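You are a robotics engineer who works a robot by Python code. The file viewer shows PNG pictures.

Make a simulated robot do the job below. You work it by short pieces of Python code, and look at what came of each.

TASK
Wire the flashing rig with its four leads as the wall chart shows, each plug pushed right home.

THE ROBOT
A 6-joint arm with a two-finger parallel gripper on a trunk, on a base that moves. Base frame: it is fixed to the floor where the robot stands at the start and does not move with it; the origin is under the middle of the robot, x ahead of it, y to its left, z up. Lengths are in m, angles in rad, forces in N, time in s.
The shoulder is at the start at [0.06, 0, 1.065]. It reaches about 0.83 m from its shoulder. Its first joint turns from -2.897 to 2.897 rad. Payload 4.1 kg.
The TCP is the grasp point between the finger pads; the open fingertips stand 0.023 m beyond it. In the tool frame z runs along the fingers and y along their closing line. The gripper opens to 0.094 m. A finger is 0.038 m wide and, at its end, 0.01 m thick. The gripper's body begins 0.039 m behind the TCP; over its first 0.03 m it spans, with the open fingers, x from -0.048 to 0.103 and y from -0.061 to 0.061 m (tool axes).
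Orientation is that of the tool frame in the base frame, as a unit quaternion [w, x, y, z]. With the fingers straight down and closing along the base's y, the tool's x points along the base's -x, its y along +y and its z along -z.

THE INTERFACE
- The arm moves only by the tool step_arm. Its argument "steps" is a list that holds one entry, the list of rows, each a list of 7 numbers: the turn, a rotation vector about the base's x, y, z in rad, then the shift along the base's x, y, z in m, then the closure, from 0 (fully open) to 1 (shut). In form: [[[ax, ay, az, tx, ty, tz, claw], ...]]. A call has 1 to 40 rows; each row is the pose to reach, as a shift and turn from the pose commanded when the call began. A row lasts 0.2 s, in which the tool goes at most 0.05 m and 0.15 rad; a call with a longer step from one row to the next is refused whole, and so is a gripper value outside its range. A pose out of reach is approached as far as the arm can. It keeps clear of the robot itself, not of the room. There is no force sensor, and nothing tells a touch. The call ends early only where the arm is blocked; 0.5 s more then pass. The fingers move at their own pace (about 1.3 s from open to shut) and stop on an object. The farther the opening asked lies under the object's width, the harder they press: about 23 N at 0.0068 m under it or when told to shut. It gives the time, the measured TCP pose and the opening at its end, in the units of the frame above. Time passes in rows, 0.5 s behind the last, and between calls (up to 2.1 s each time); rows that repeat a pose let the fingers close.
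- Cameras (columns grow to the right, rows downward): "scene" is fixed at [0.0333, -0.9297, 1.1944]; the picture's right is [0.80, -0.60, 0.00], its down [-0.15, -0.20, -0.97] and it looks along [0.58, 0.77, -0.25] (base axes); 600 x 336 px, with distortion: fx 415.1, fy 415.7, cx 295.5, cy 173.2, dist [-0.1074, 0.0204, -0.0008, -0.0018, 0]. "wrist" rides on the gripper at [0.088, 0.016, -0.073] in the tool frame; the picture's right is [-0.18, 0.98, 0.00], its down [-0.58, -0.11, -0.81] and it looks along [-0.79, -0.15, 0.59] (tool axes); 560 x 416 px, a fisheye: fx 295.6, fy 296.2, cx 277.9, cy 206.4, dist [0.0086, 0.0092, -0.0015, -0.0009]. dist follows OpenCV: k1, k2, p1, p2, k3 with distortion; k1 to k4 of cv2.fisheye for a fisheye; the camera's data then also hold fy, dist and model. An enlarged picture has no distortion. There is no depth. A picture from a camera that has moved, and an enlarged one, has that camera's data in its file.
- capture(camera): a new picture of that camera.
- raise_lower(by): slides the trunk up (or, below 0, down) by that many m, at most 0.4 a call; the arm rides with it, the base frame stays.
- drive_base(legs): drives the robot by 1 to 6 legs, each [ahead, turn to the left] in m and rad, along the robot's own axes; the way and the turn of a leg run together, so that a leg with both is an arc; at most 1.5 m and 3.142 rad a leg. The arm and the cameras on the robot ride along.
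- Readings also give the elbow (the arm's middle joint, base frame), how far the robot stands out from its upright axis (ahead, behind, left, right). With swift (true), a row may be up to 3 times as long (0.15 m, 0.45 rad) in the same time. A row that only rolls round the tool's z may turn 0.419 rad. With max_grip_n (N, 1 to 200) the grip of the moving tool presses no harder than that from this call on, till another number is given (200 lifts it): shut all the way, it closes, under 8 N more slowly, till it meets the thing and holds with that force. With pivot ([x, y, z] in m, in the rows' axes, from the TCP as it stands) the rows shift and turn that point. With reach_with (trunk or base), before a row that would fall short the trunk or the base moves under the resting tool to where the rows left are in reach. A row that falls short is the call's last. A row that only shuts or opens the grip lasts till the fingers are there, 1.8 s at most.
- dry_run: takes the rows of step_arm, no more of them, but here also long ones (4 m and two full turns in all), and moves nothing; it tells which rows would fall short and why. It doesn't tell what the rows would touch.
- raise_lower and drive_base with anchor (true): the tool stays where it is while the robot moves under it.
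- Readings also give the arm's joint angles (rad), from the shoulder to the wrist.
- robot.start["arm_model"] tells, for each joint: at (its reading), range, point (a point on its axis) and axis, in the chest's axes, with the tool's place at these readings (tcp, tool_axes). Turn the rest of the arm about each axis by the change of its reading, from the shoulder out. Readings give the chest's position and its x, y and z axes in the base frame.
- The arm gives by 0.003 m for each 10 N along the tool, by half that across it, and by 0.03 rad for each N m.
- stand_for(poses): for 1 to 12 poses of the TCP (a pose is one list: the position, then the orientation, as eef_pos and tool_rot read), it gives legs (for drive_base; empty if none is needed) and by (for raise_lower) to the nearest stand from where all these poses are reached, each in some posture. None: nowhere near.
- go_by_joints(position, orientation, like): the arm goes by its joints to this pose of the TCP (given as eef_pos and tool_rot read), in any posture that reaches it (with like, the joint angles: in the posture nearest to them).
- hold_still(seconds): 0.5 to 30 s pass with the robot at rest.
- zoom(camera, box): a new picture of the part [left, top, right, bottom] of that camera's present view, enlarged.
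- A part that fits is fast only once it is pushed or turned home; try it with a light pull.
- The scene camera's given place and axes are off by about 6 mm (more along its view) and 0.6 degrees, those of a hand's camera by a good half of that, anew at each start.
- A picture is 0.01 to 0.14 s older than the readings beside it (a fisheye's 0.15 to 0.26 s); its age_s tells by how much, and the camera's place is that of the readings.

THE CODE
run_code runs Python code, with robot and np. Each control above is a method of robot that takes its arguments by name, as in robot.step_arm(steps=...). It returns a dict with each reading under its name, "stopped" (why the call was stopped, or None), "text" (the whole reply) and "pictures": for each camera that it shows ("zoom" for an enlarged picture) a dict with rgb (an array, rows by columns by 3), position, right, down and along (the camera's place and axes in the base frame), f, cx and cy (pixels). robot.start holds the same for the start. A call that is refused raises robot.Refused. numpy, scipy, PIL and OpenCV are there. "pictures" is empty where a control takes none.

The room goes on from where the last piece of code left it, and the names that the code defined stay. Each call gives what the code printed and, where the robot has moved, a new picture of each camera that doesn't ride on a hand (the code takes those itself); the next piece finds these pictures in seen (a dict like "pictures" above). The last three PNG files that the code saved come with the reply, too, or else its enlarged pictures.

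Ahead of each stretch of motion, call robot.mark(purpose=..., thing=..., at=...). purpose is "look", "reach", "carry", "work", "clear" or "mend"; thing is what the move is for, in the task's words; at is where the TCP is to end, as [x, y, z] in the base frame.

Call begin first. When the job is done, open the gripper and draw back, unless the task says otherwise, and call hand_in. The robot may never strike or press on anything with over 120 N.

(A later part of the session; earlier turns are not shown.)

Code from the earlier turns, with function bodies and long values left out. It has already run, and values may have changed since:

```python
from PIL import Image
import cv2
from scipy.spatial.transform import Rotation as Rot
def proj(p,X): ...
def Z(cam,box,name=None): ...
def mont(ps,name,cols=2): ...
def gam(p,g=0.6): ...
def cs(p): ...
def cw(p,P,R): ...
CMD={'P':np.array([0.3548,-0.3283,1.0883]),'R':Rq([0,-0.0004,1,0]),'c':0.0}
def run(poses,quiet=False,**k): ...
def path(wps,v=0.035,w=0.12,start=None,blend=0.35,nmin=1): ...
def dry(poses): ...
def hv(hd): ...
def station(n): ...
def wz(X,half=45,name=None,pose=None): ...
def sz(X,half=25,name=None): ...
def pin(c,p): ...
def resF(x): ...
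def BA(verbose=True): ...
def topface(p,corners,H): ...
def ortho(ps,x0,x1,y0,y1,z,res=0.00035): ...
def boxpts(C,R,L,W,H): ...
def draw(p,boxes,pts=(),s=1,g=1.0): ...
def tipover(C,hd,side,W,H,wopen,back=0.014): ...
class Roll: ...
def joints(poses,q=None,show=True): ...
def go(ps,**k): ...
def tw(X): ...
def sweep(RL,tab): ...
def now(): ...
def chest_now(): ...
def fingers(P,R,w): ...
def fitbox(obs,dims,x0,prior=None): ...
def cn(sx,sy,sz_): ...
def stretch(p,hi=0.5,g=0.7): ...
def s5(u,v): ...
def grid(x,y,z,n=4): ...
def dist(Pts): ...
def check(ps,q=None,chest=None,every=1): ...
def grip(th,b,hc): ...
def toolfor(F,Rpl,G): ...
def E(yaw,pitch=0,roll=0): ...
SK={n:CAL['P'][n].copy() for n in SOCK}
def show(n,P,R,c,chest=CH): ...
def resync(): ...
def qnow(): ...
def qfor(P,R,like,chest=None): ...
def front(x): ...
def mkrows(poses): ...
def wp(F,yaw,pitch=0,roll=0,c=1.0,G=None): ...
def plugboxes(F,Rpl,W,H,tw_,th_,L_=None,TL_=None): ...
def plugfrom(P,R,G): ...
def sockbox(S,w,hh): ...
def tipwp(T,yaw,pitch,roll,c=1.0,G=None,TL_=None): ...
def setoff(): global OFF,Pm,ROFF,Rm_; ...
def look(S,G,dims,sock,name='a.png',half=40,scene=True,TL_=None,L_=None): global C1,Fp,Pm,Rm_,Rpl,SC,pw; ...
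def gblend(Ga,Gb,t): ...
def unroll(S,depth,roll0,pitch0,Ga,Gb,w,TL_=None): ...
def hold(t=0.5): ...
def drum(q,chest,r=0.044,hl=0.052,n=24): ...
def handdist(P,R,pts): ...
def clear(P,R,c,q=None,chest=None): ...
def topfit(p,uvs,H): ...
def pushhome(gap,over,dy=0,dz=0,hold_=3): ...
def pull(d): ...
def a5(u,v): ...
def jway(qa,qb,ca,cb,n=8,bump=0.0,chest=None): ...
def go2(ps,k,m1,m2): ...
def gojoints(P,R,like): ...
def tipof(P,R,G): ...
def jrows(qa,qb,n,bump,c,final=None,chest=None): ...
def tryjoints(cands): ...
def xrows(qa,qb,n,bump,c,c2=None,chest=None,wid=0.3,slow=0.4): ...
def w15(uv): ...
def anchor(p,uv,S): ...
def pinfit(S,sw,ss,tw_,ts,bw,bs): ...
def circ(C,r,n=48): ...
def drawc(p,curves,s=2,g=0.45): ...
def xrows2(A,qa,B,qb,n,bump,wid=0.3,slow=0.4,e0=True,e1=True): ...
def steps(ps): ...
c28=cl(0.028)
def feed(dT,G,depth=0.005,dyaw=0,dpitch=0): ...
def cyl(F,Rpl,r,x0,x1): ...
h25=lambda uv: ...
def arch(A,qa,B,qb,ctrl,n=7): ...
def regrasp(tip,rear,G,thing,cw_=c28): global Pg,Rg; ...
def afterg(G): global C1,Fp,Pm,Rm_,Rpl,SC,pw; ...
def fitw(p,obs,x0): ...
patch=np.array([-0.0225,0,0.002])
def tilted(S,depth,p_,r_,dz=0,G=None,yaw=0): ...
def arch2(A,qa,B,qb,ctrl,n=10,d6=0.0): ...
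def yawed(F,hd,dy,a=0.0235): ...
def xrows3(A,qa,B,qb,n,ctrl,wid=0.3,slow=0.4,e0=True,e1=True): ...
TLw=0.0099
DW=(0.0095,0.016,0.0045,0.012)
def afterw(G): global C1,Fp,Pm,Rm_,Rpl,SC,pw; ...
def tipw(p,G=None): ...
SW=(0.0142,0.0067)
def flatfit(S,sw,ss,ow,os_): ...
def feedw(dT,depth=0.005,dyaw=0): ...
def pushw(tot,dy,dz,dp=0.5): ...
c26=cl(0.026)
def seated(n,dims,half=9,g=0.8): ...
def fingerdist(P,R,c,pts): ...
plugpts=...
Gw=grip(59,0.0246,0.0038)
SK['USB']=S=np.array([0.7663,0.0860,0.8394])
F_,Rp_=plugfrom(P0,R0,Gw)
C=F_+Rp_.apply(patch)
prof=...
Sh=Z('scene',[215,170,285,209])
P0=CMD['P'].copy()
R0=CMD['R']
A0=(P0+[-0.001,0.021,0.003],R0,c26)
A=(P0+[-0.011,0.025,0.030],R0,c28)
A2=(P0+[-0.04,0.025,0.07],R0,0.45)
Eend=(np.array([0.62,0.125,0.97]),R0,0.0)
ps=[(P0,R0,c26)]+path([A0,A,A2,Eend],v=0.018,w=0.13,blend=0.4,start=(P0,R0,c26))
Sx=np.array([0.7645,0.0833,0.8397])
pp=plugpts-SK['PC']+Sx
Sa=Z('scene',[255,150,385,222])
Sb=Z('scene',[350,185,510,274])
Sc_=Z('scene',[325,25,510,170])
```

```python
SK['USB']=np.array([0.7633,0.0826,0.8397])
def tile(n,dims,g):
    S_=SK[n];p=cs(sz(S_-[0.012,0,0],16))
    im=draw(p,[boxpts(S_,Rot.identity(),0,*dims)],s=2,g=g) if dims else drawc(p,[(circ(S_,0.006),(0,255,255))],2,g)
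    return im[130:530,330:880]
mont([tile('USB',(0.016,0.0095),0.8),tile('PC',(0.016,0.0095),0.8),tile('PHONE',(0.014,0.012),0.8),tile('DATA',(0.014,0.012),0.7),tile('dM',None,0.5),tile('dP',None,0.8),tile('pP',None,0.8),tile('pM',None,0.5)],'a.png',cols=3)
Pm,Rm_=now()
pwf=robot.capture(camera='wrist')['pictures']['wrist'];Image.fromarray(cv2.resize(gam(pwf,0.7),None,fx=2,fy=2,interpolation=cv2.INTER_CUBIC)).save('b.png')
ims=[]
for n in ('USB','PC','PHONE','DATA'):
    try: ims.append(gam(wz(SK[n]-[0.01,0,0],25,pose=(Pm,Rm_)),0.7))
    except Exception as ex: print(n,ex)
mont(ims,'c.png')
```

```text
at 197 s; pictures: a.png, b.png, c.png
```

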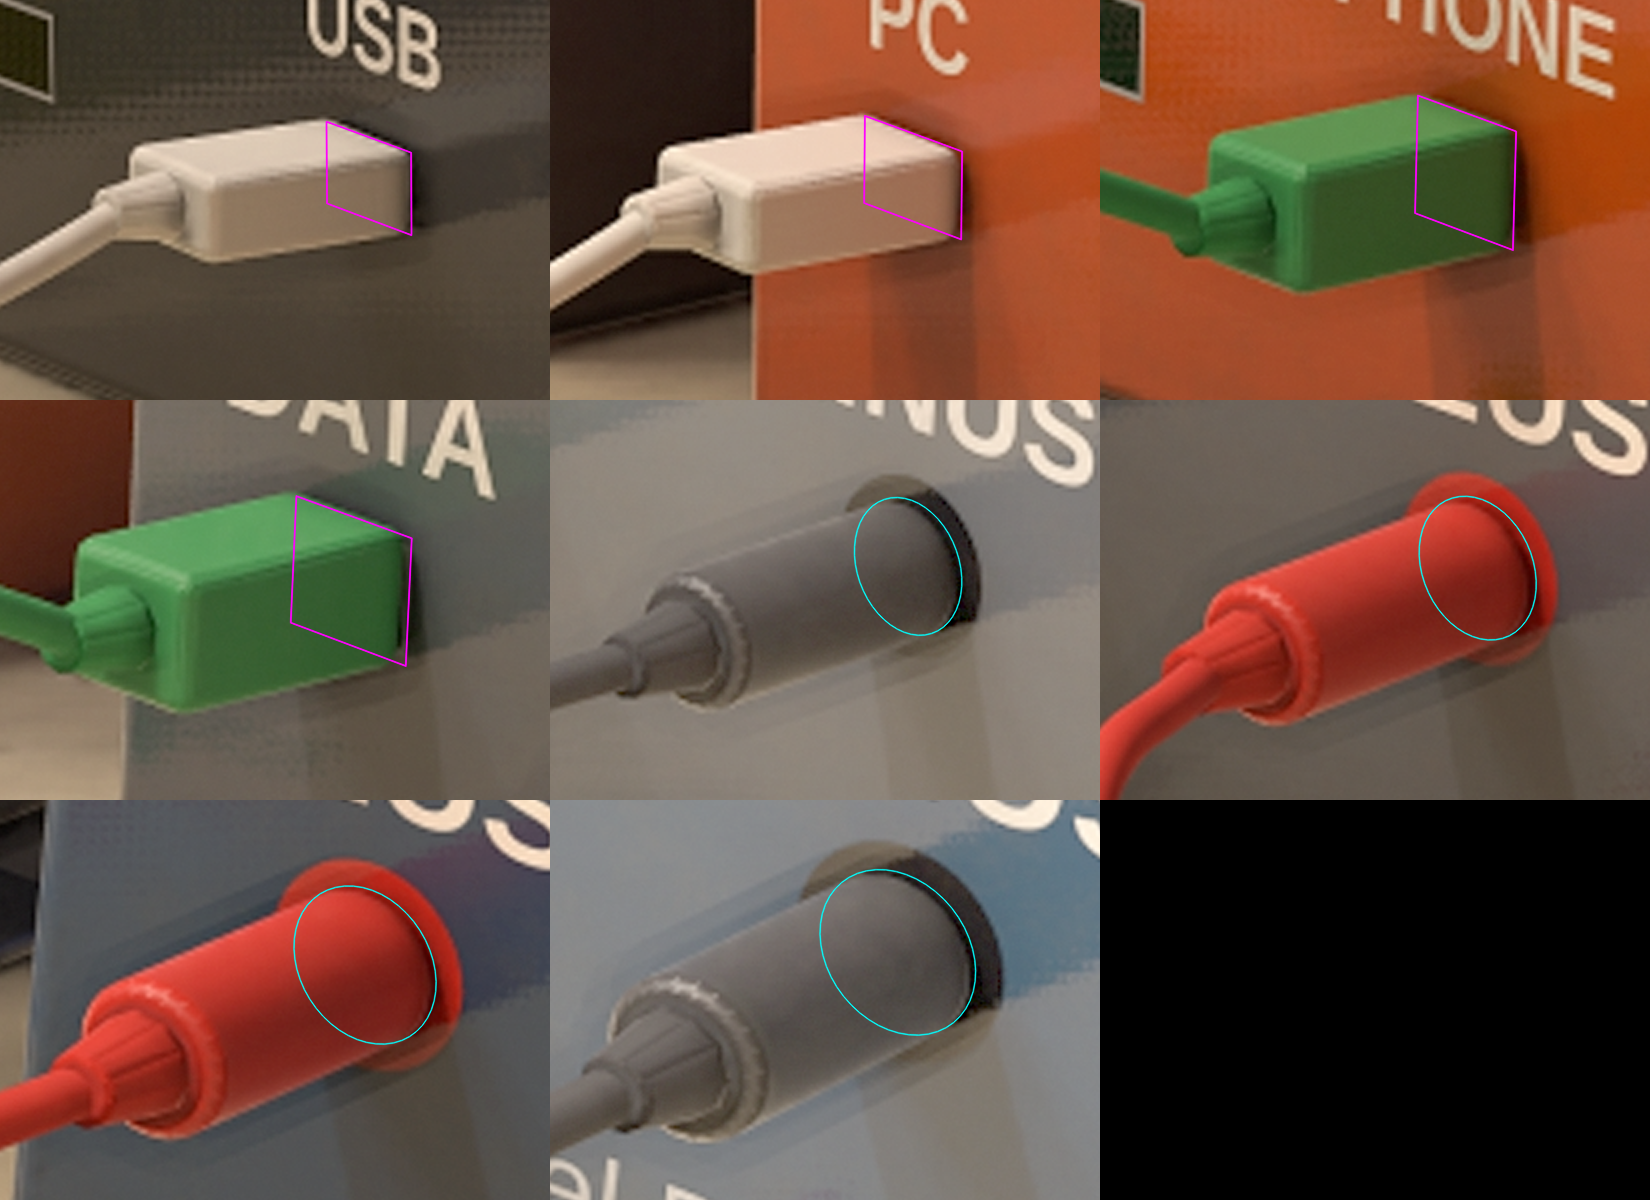

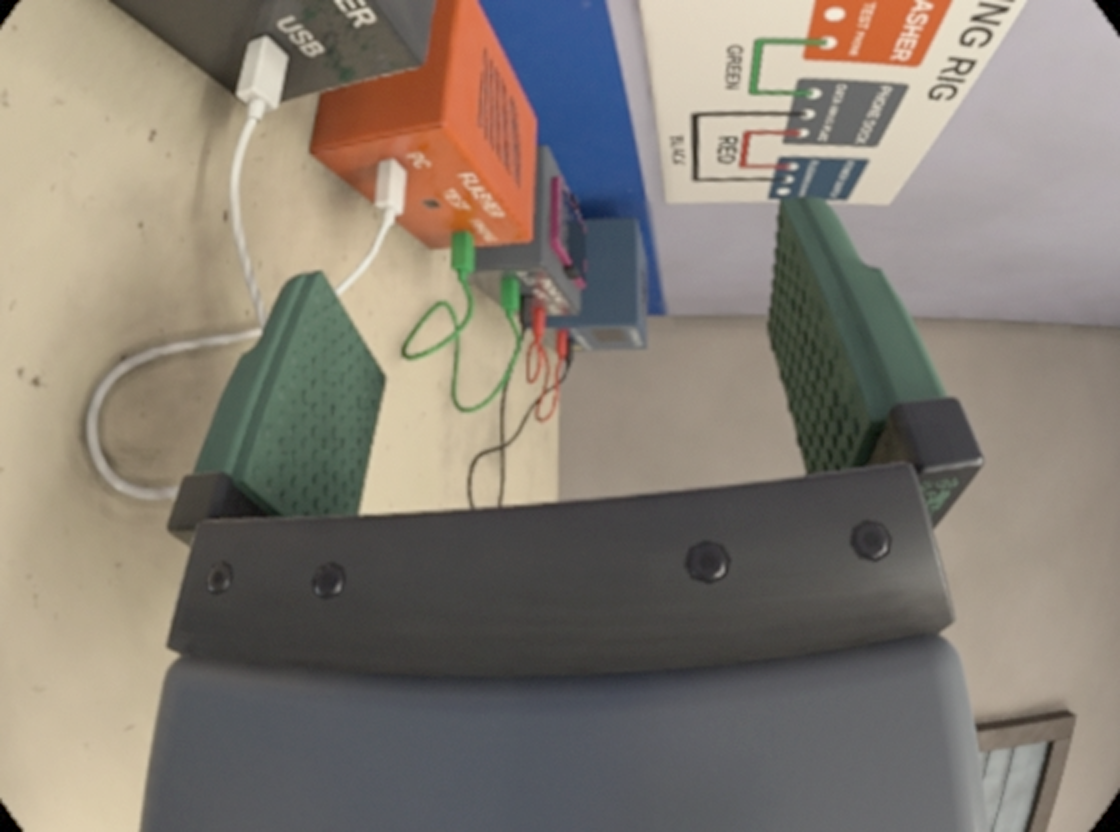

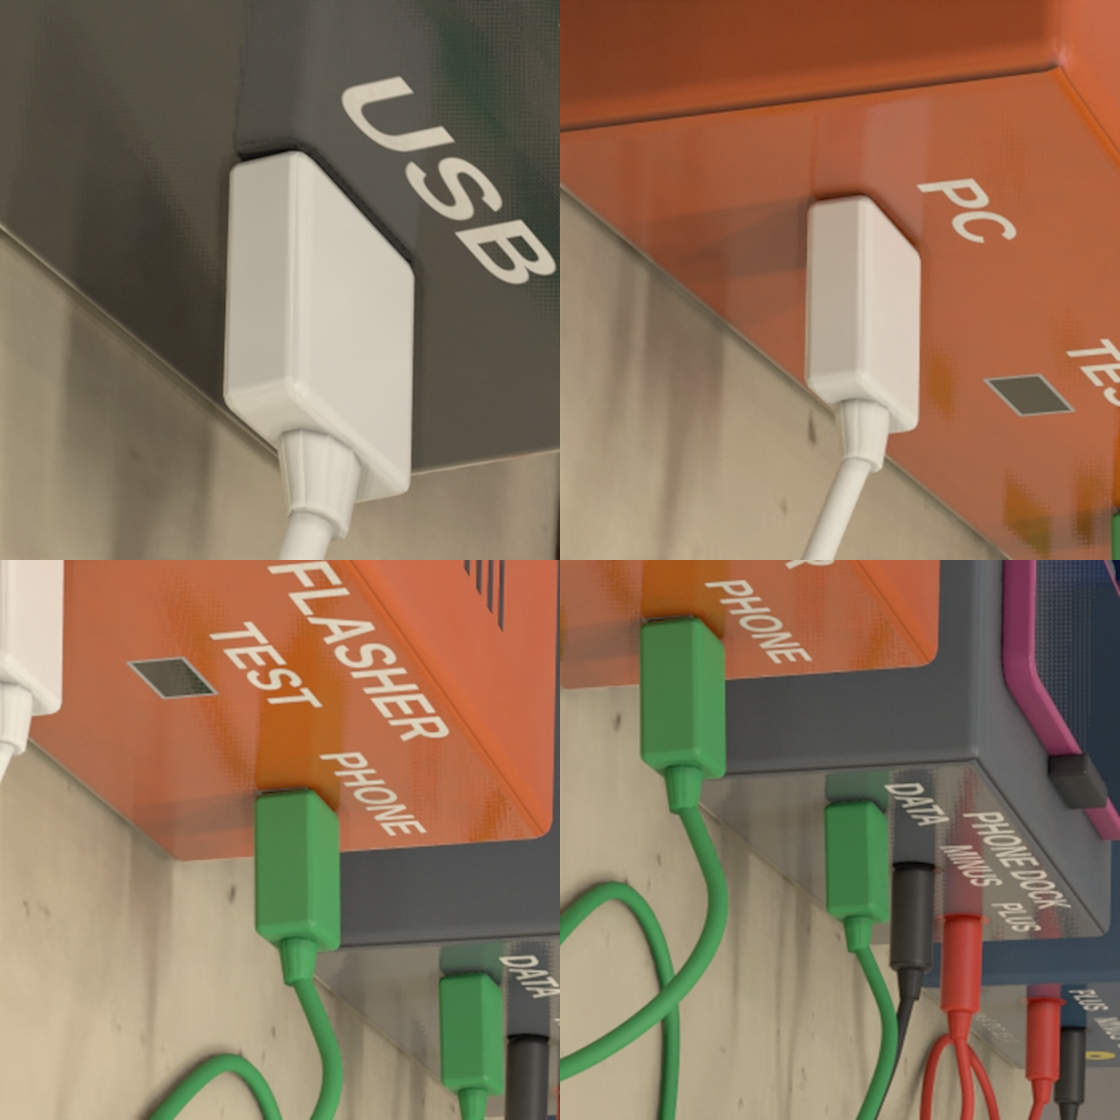

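```python
ims=[]
for n in ('PHONE','DATA'):
    z_=wz(SK[n]-[0.012,0,0],12,pose=(Pm,Rm_));p=cw(z_,Pm,Rm_);c_=proj(p,SK[n]-[0.010,0,0])[0]
    print(n,z_['f'],(proj(p,SK[n])-proj(p,SK[n]-[0.001,0,0]))*4)
    im=draw(p,[],s=4,g=0.7);u,v=(c_*4).astype(int);ims.append(im[max(0,v-400):v+400,max(0,u-400):u+400])
mont(ims,'a.png')
ims=[]
for n in ('PHONE','DATA'):
    p=cs(sz(SK[n]-[0.008,0,0],10));c_=proj(p,SK[n]-[0.006,0,0])[0];im=draw(p,[],s=6,g=0.55);u,v=(c_*6).astype(int);ims.append(im[v-350:v+350,u-400:u+400])
    print(n,(proj(p,SK[n])-proj(p,SK[n]-[0.001,0,0]))*6)
mont(ims,'b.png')
```

```text
PHONE 2089.0 [[  0.5801 -19.9024]]
DATA 2089.0 [[  0.3516 -15.7332]]
PHONE [[23.0472 -5.907 ]]
DATA [[23.5306 -6.9473]]
at 197 s; pictures: a.png, b.png
```

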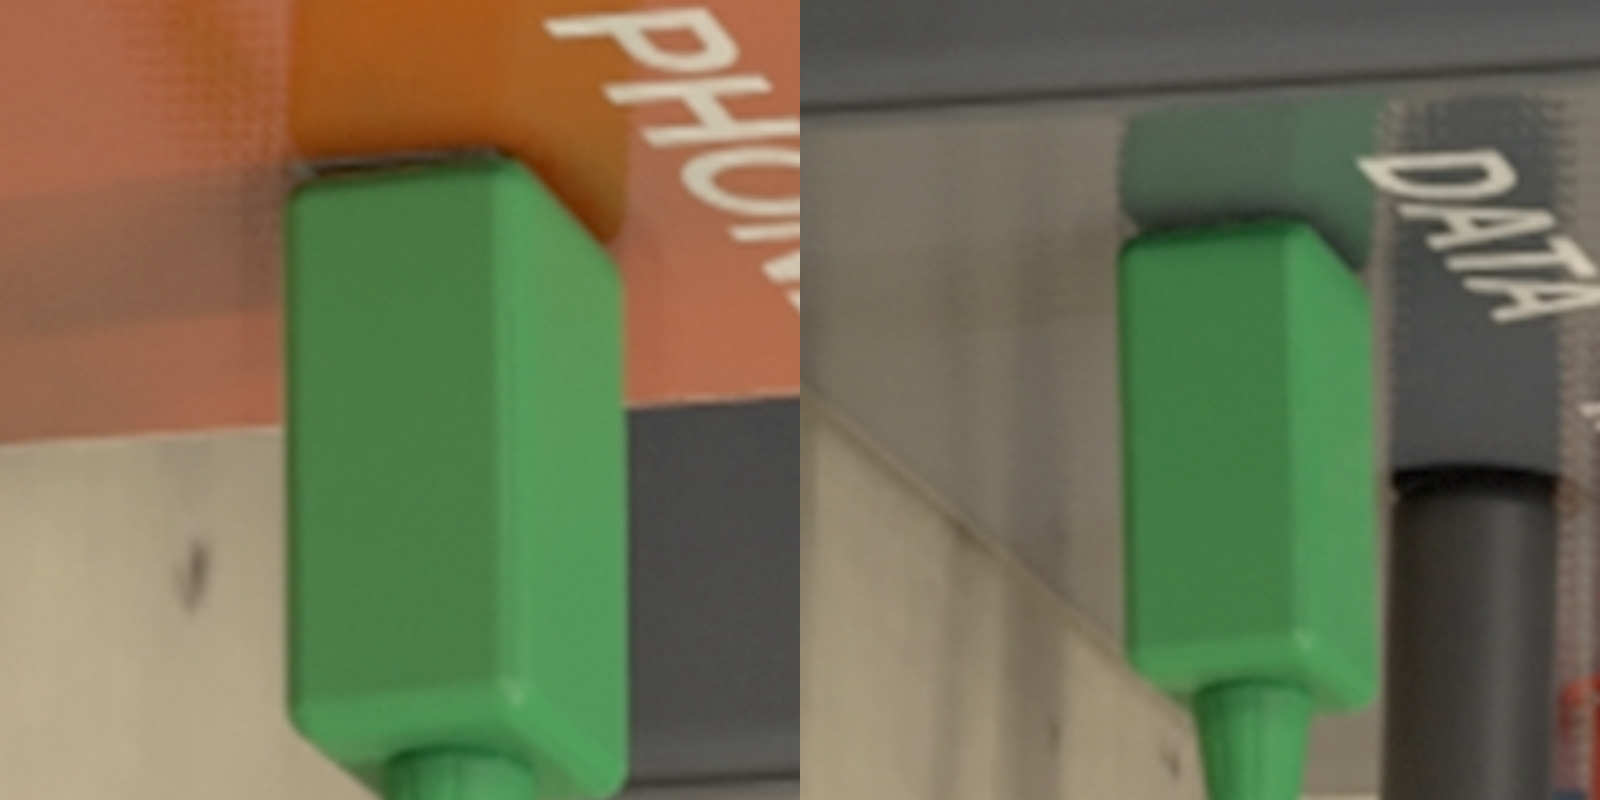

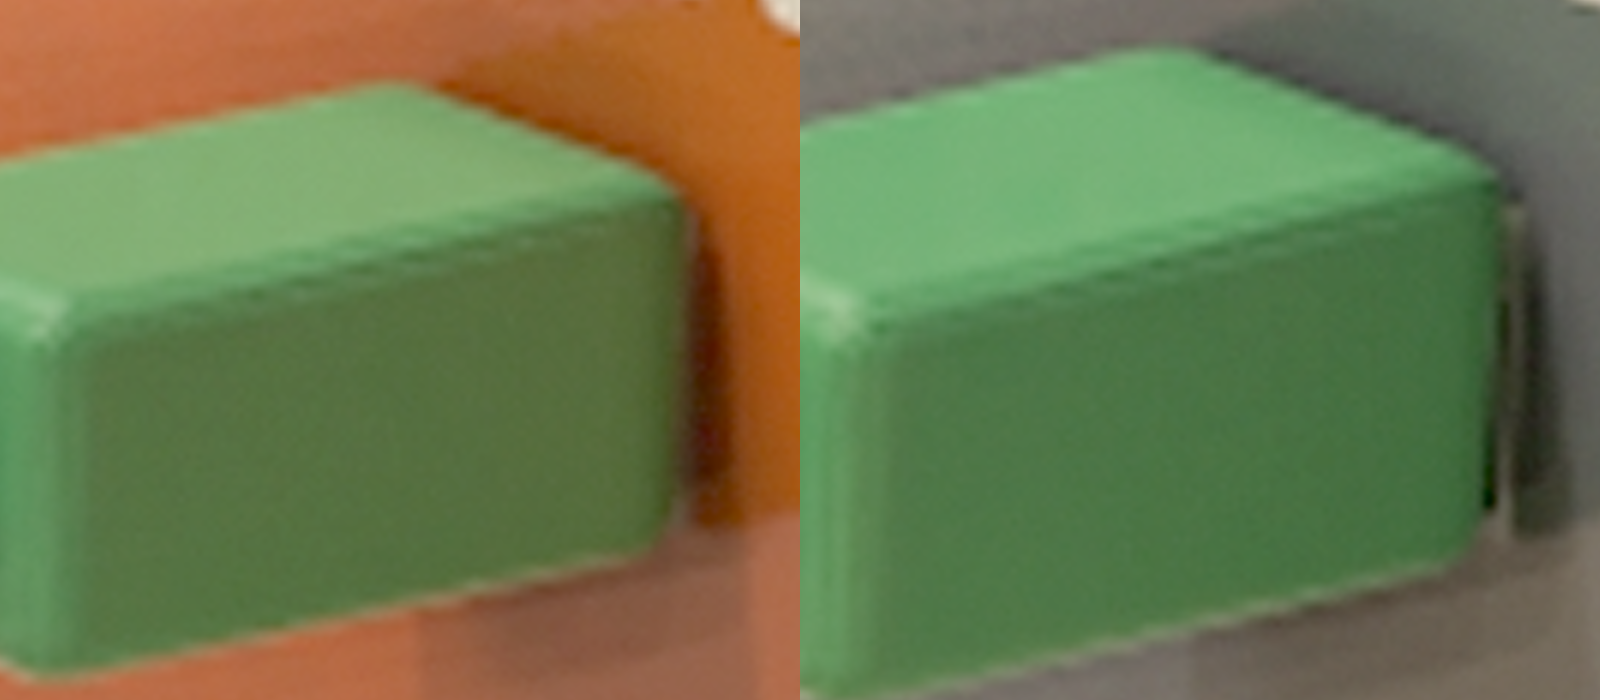

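Request:
hand_in()

```text
Handed in.
```

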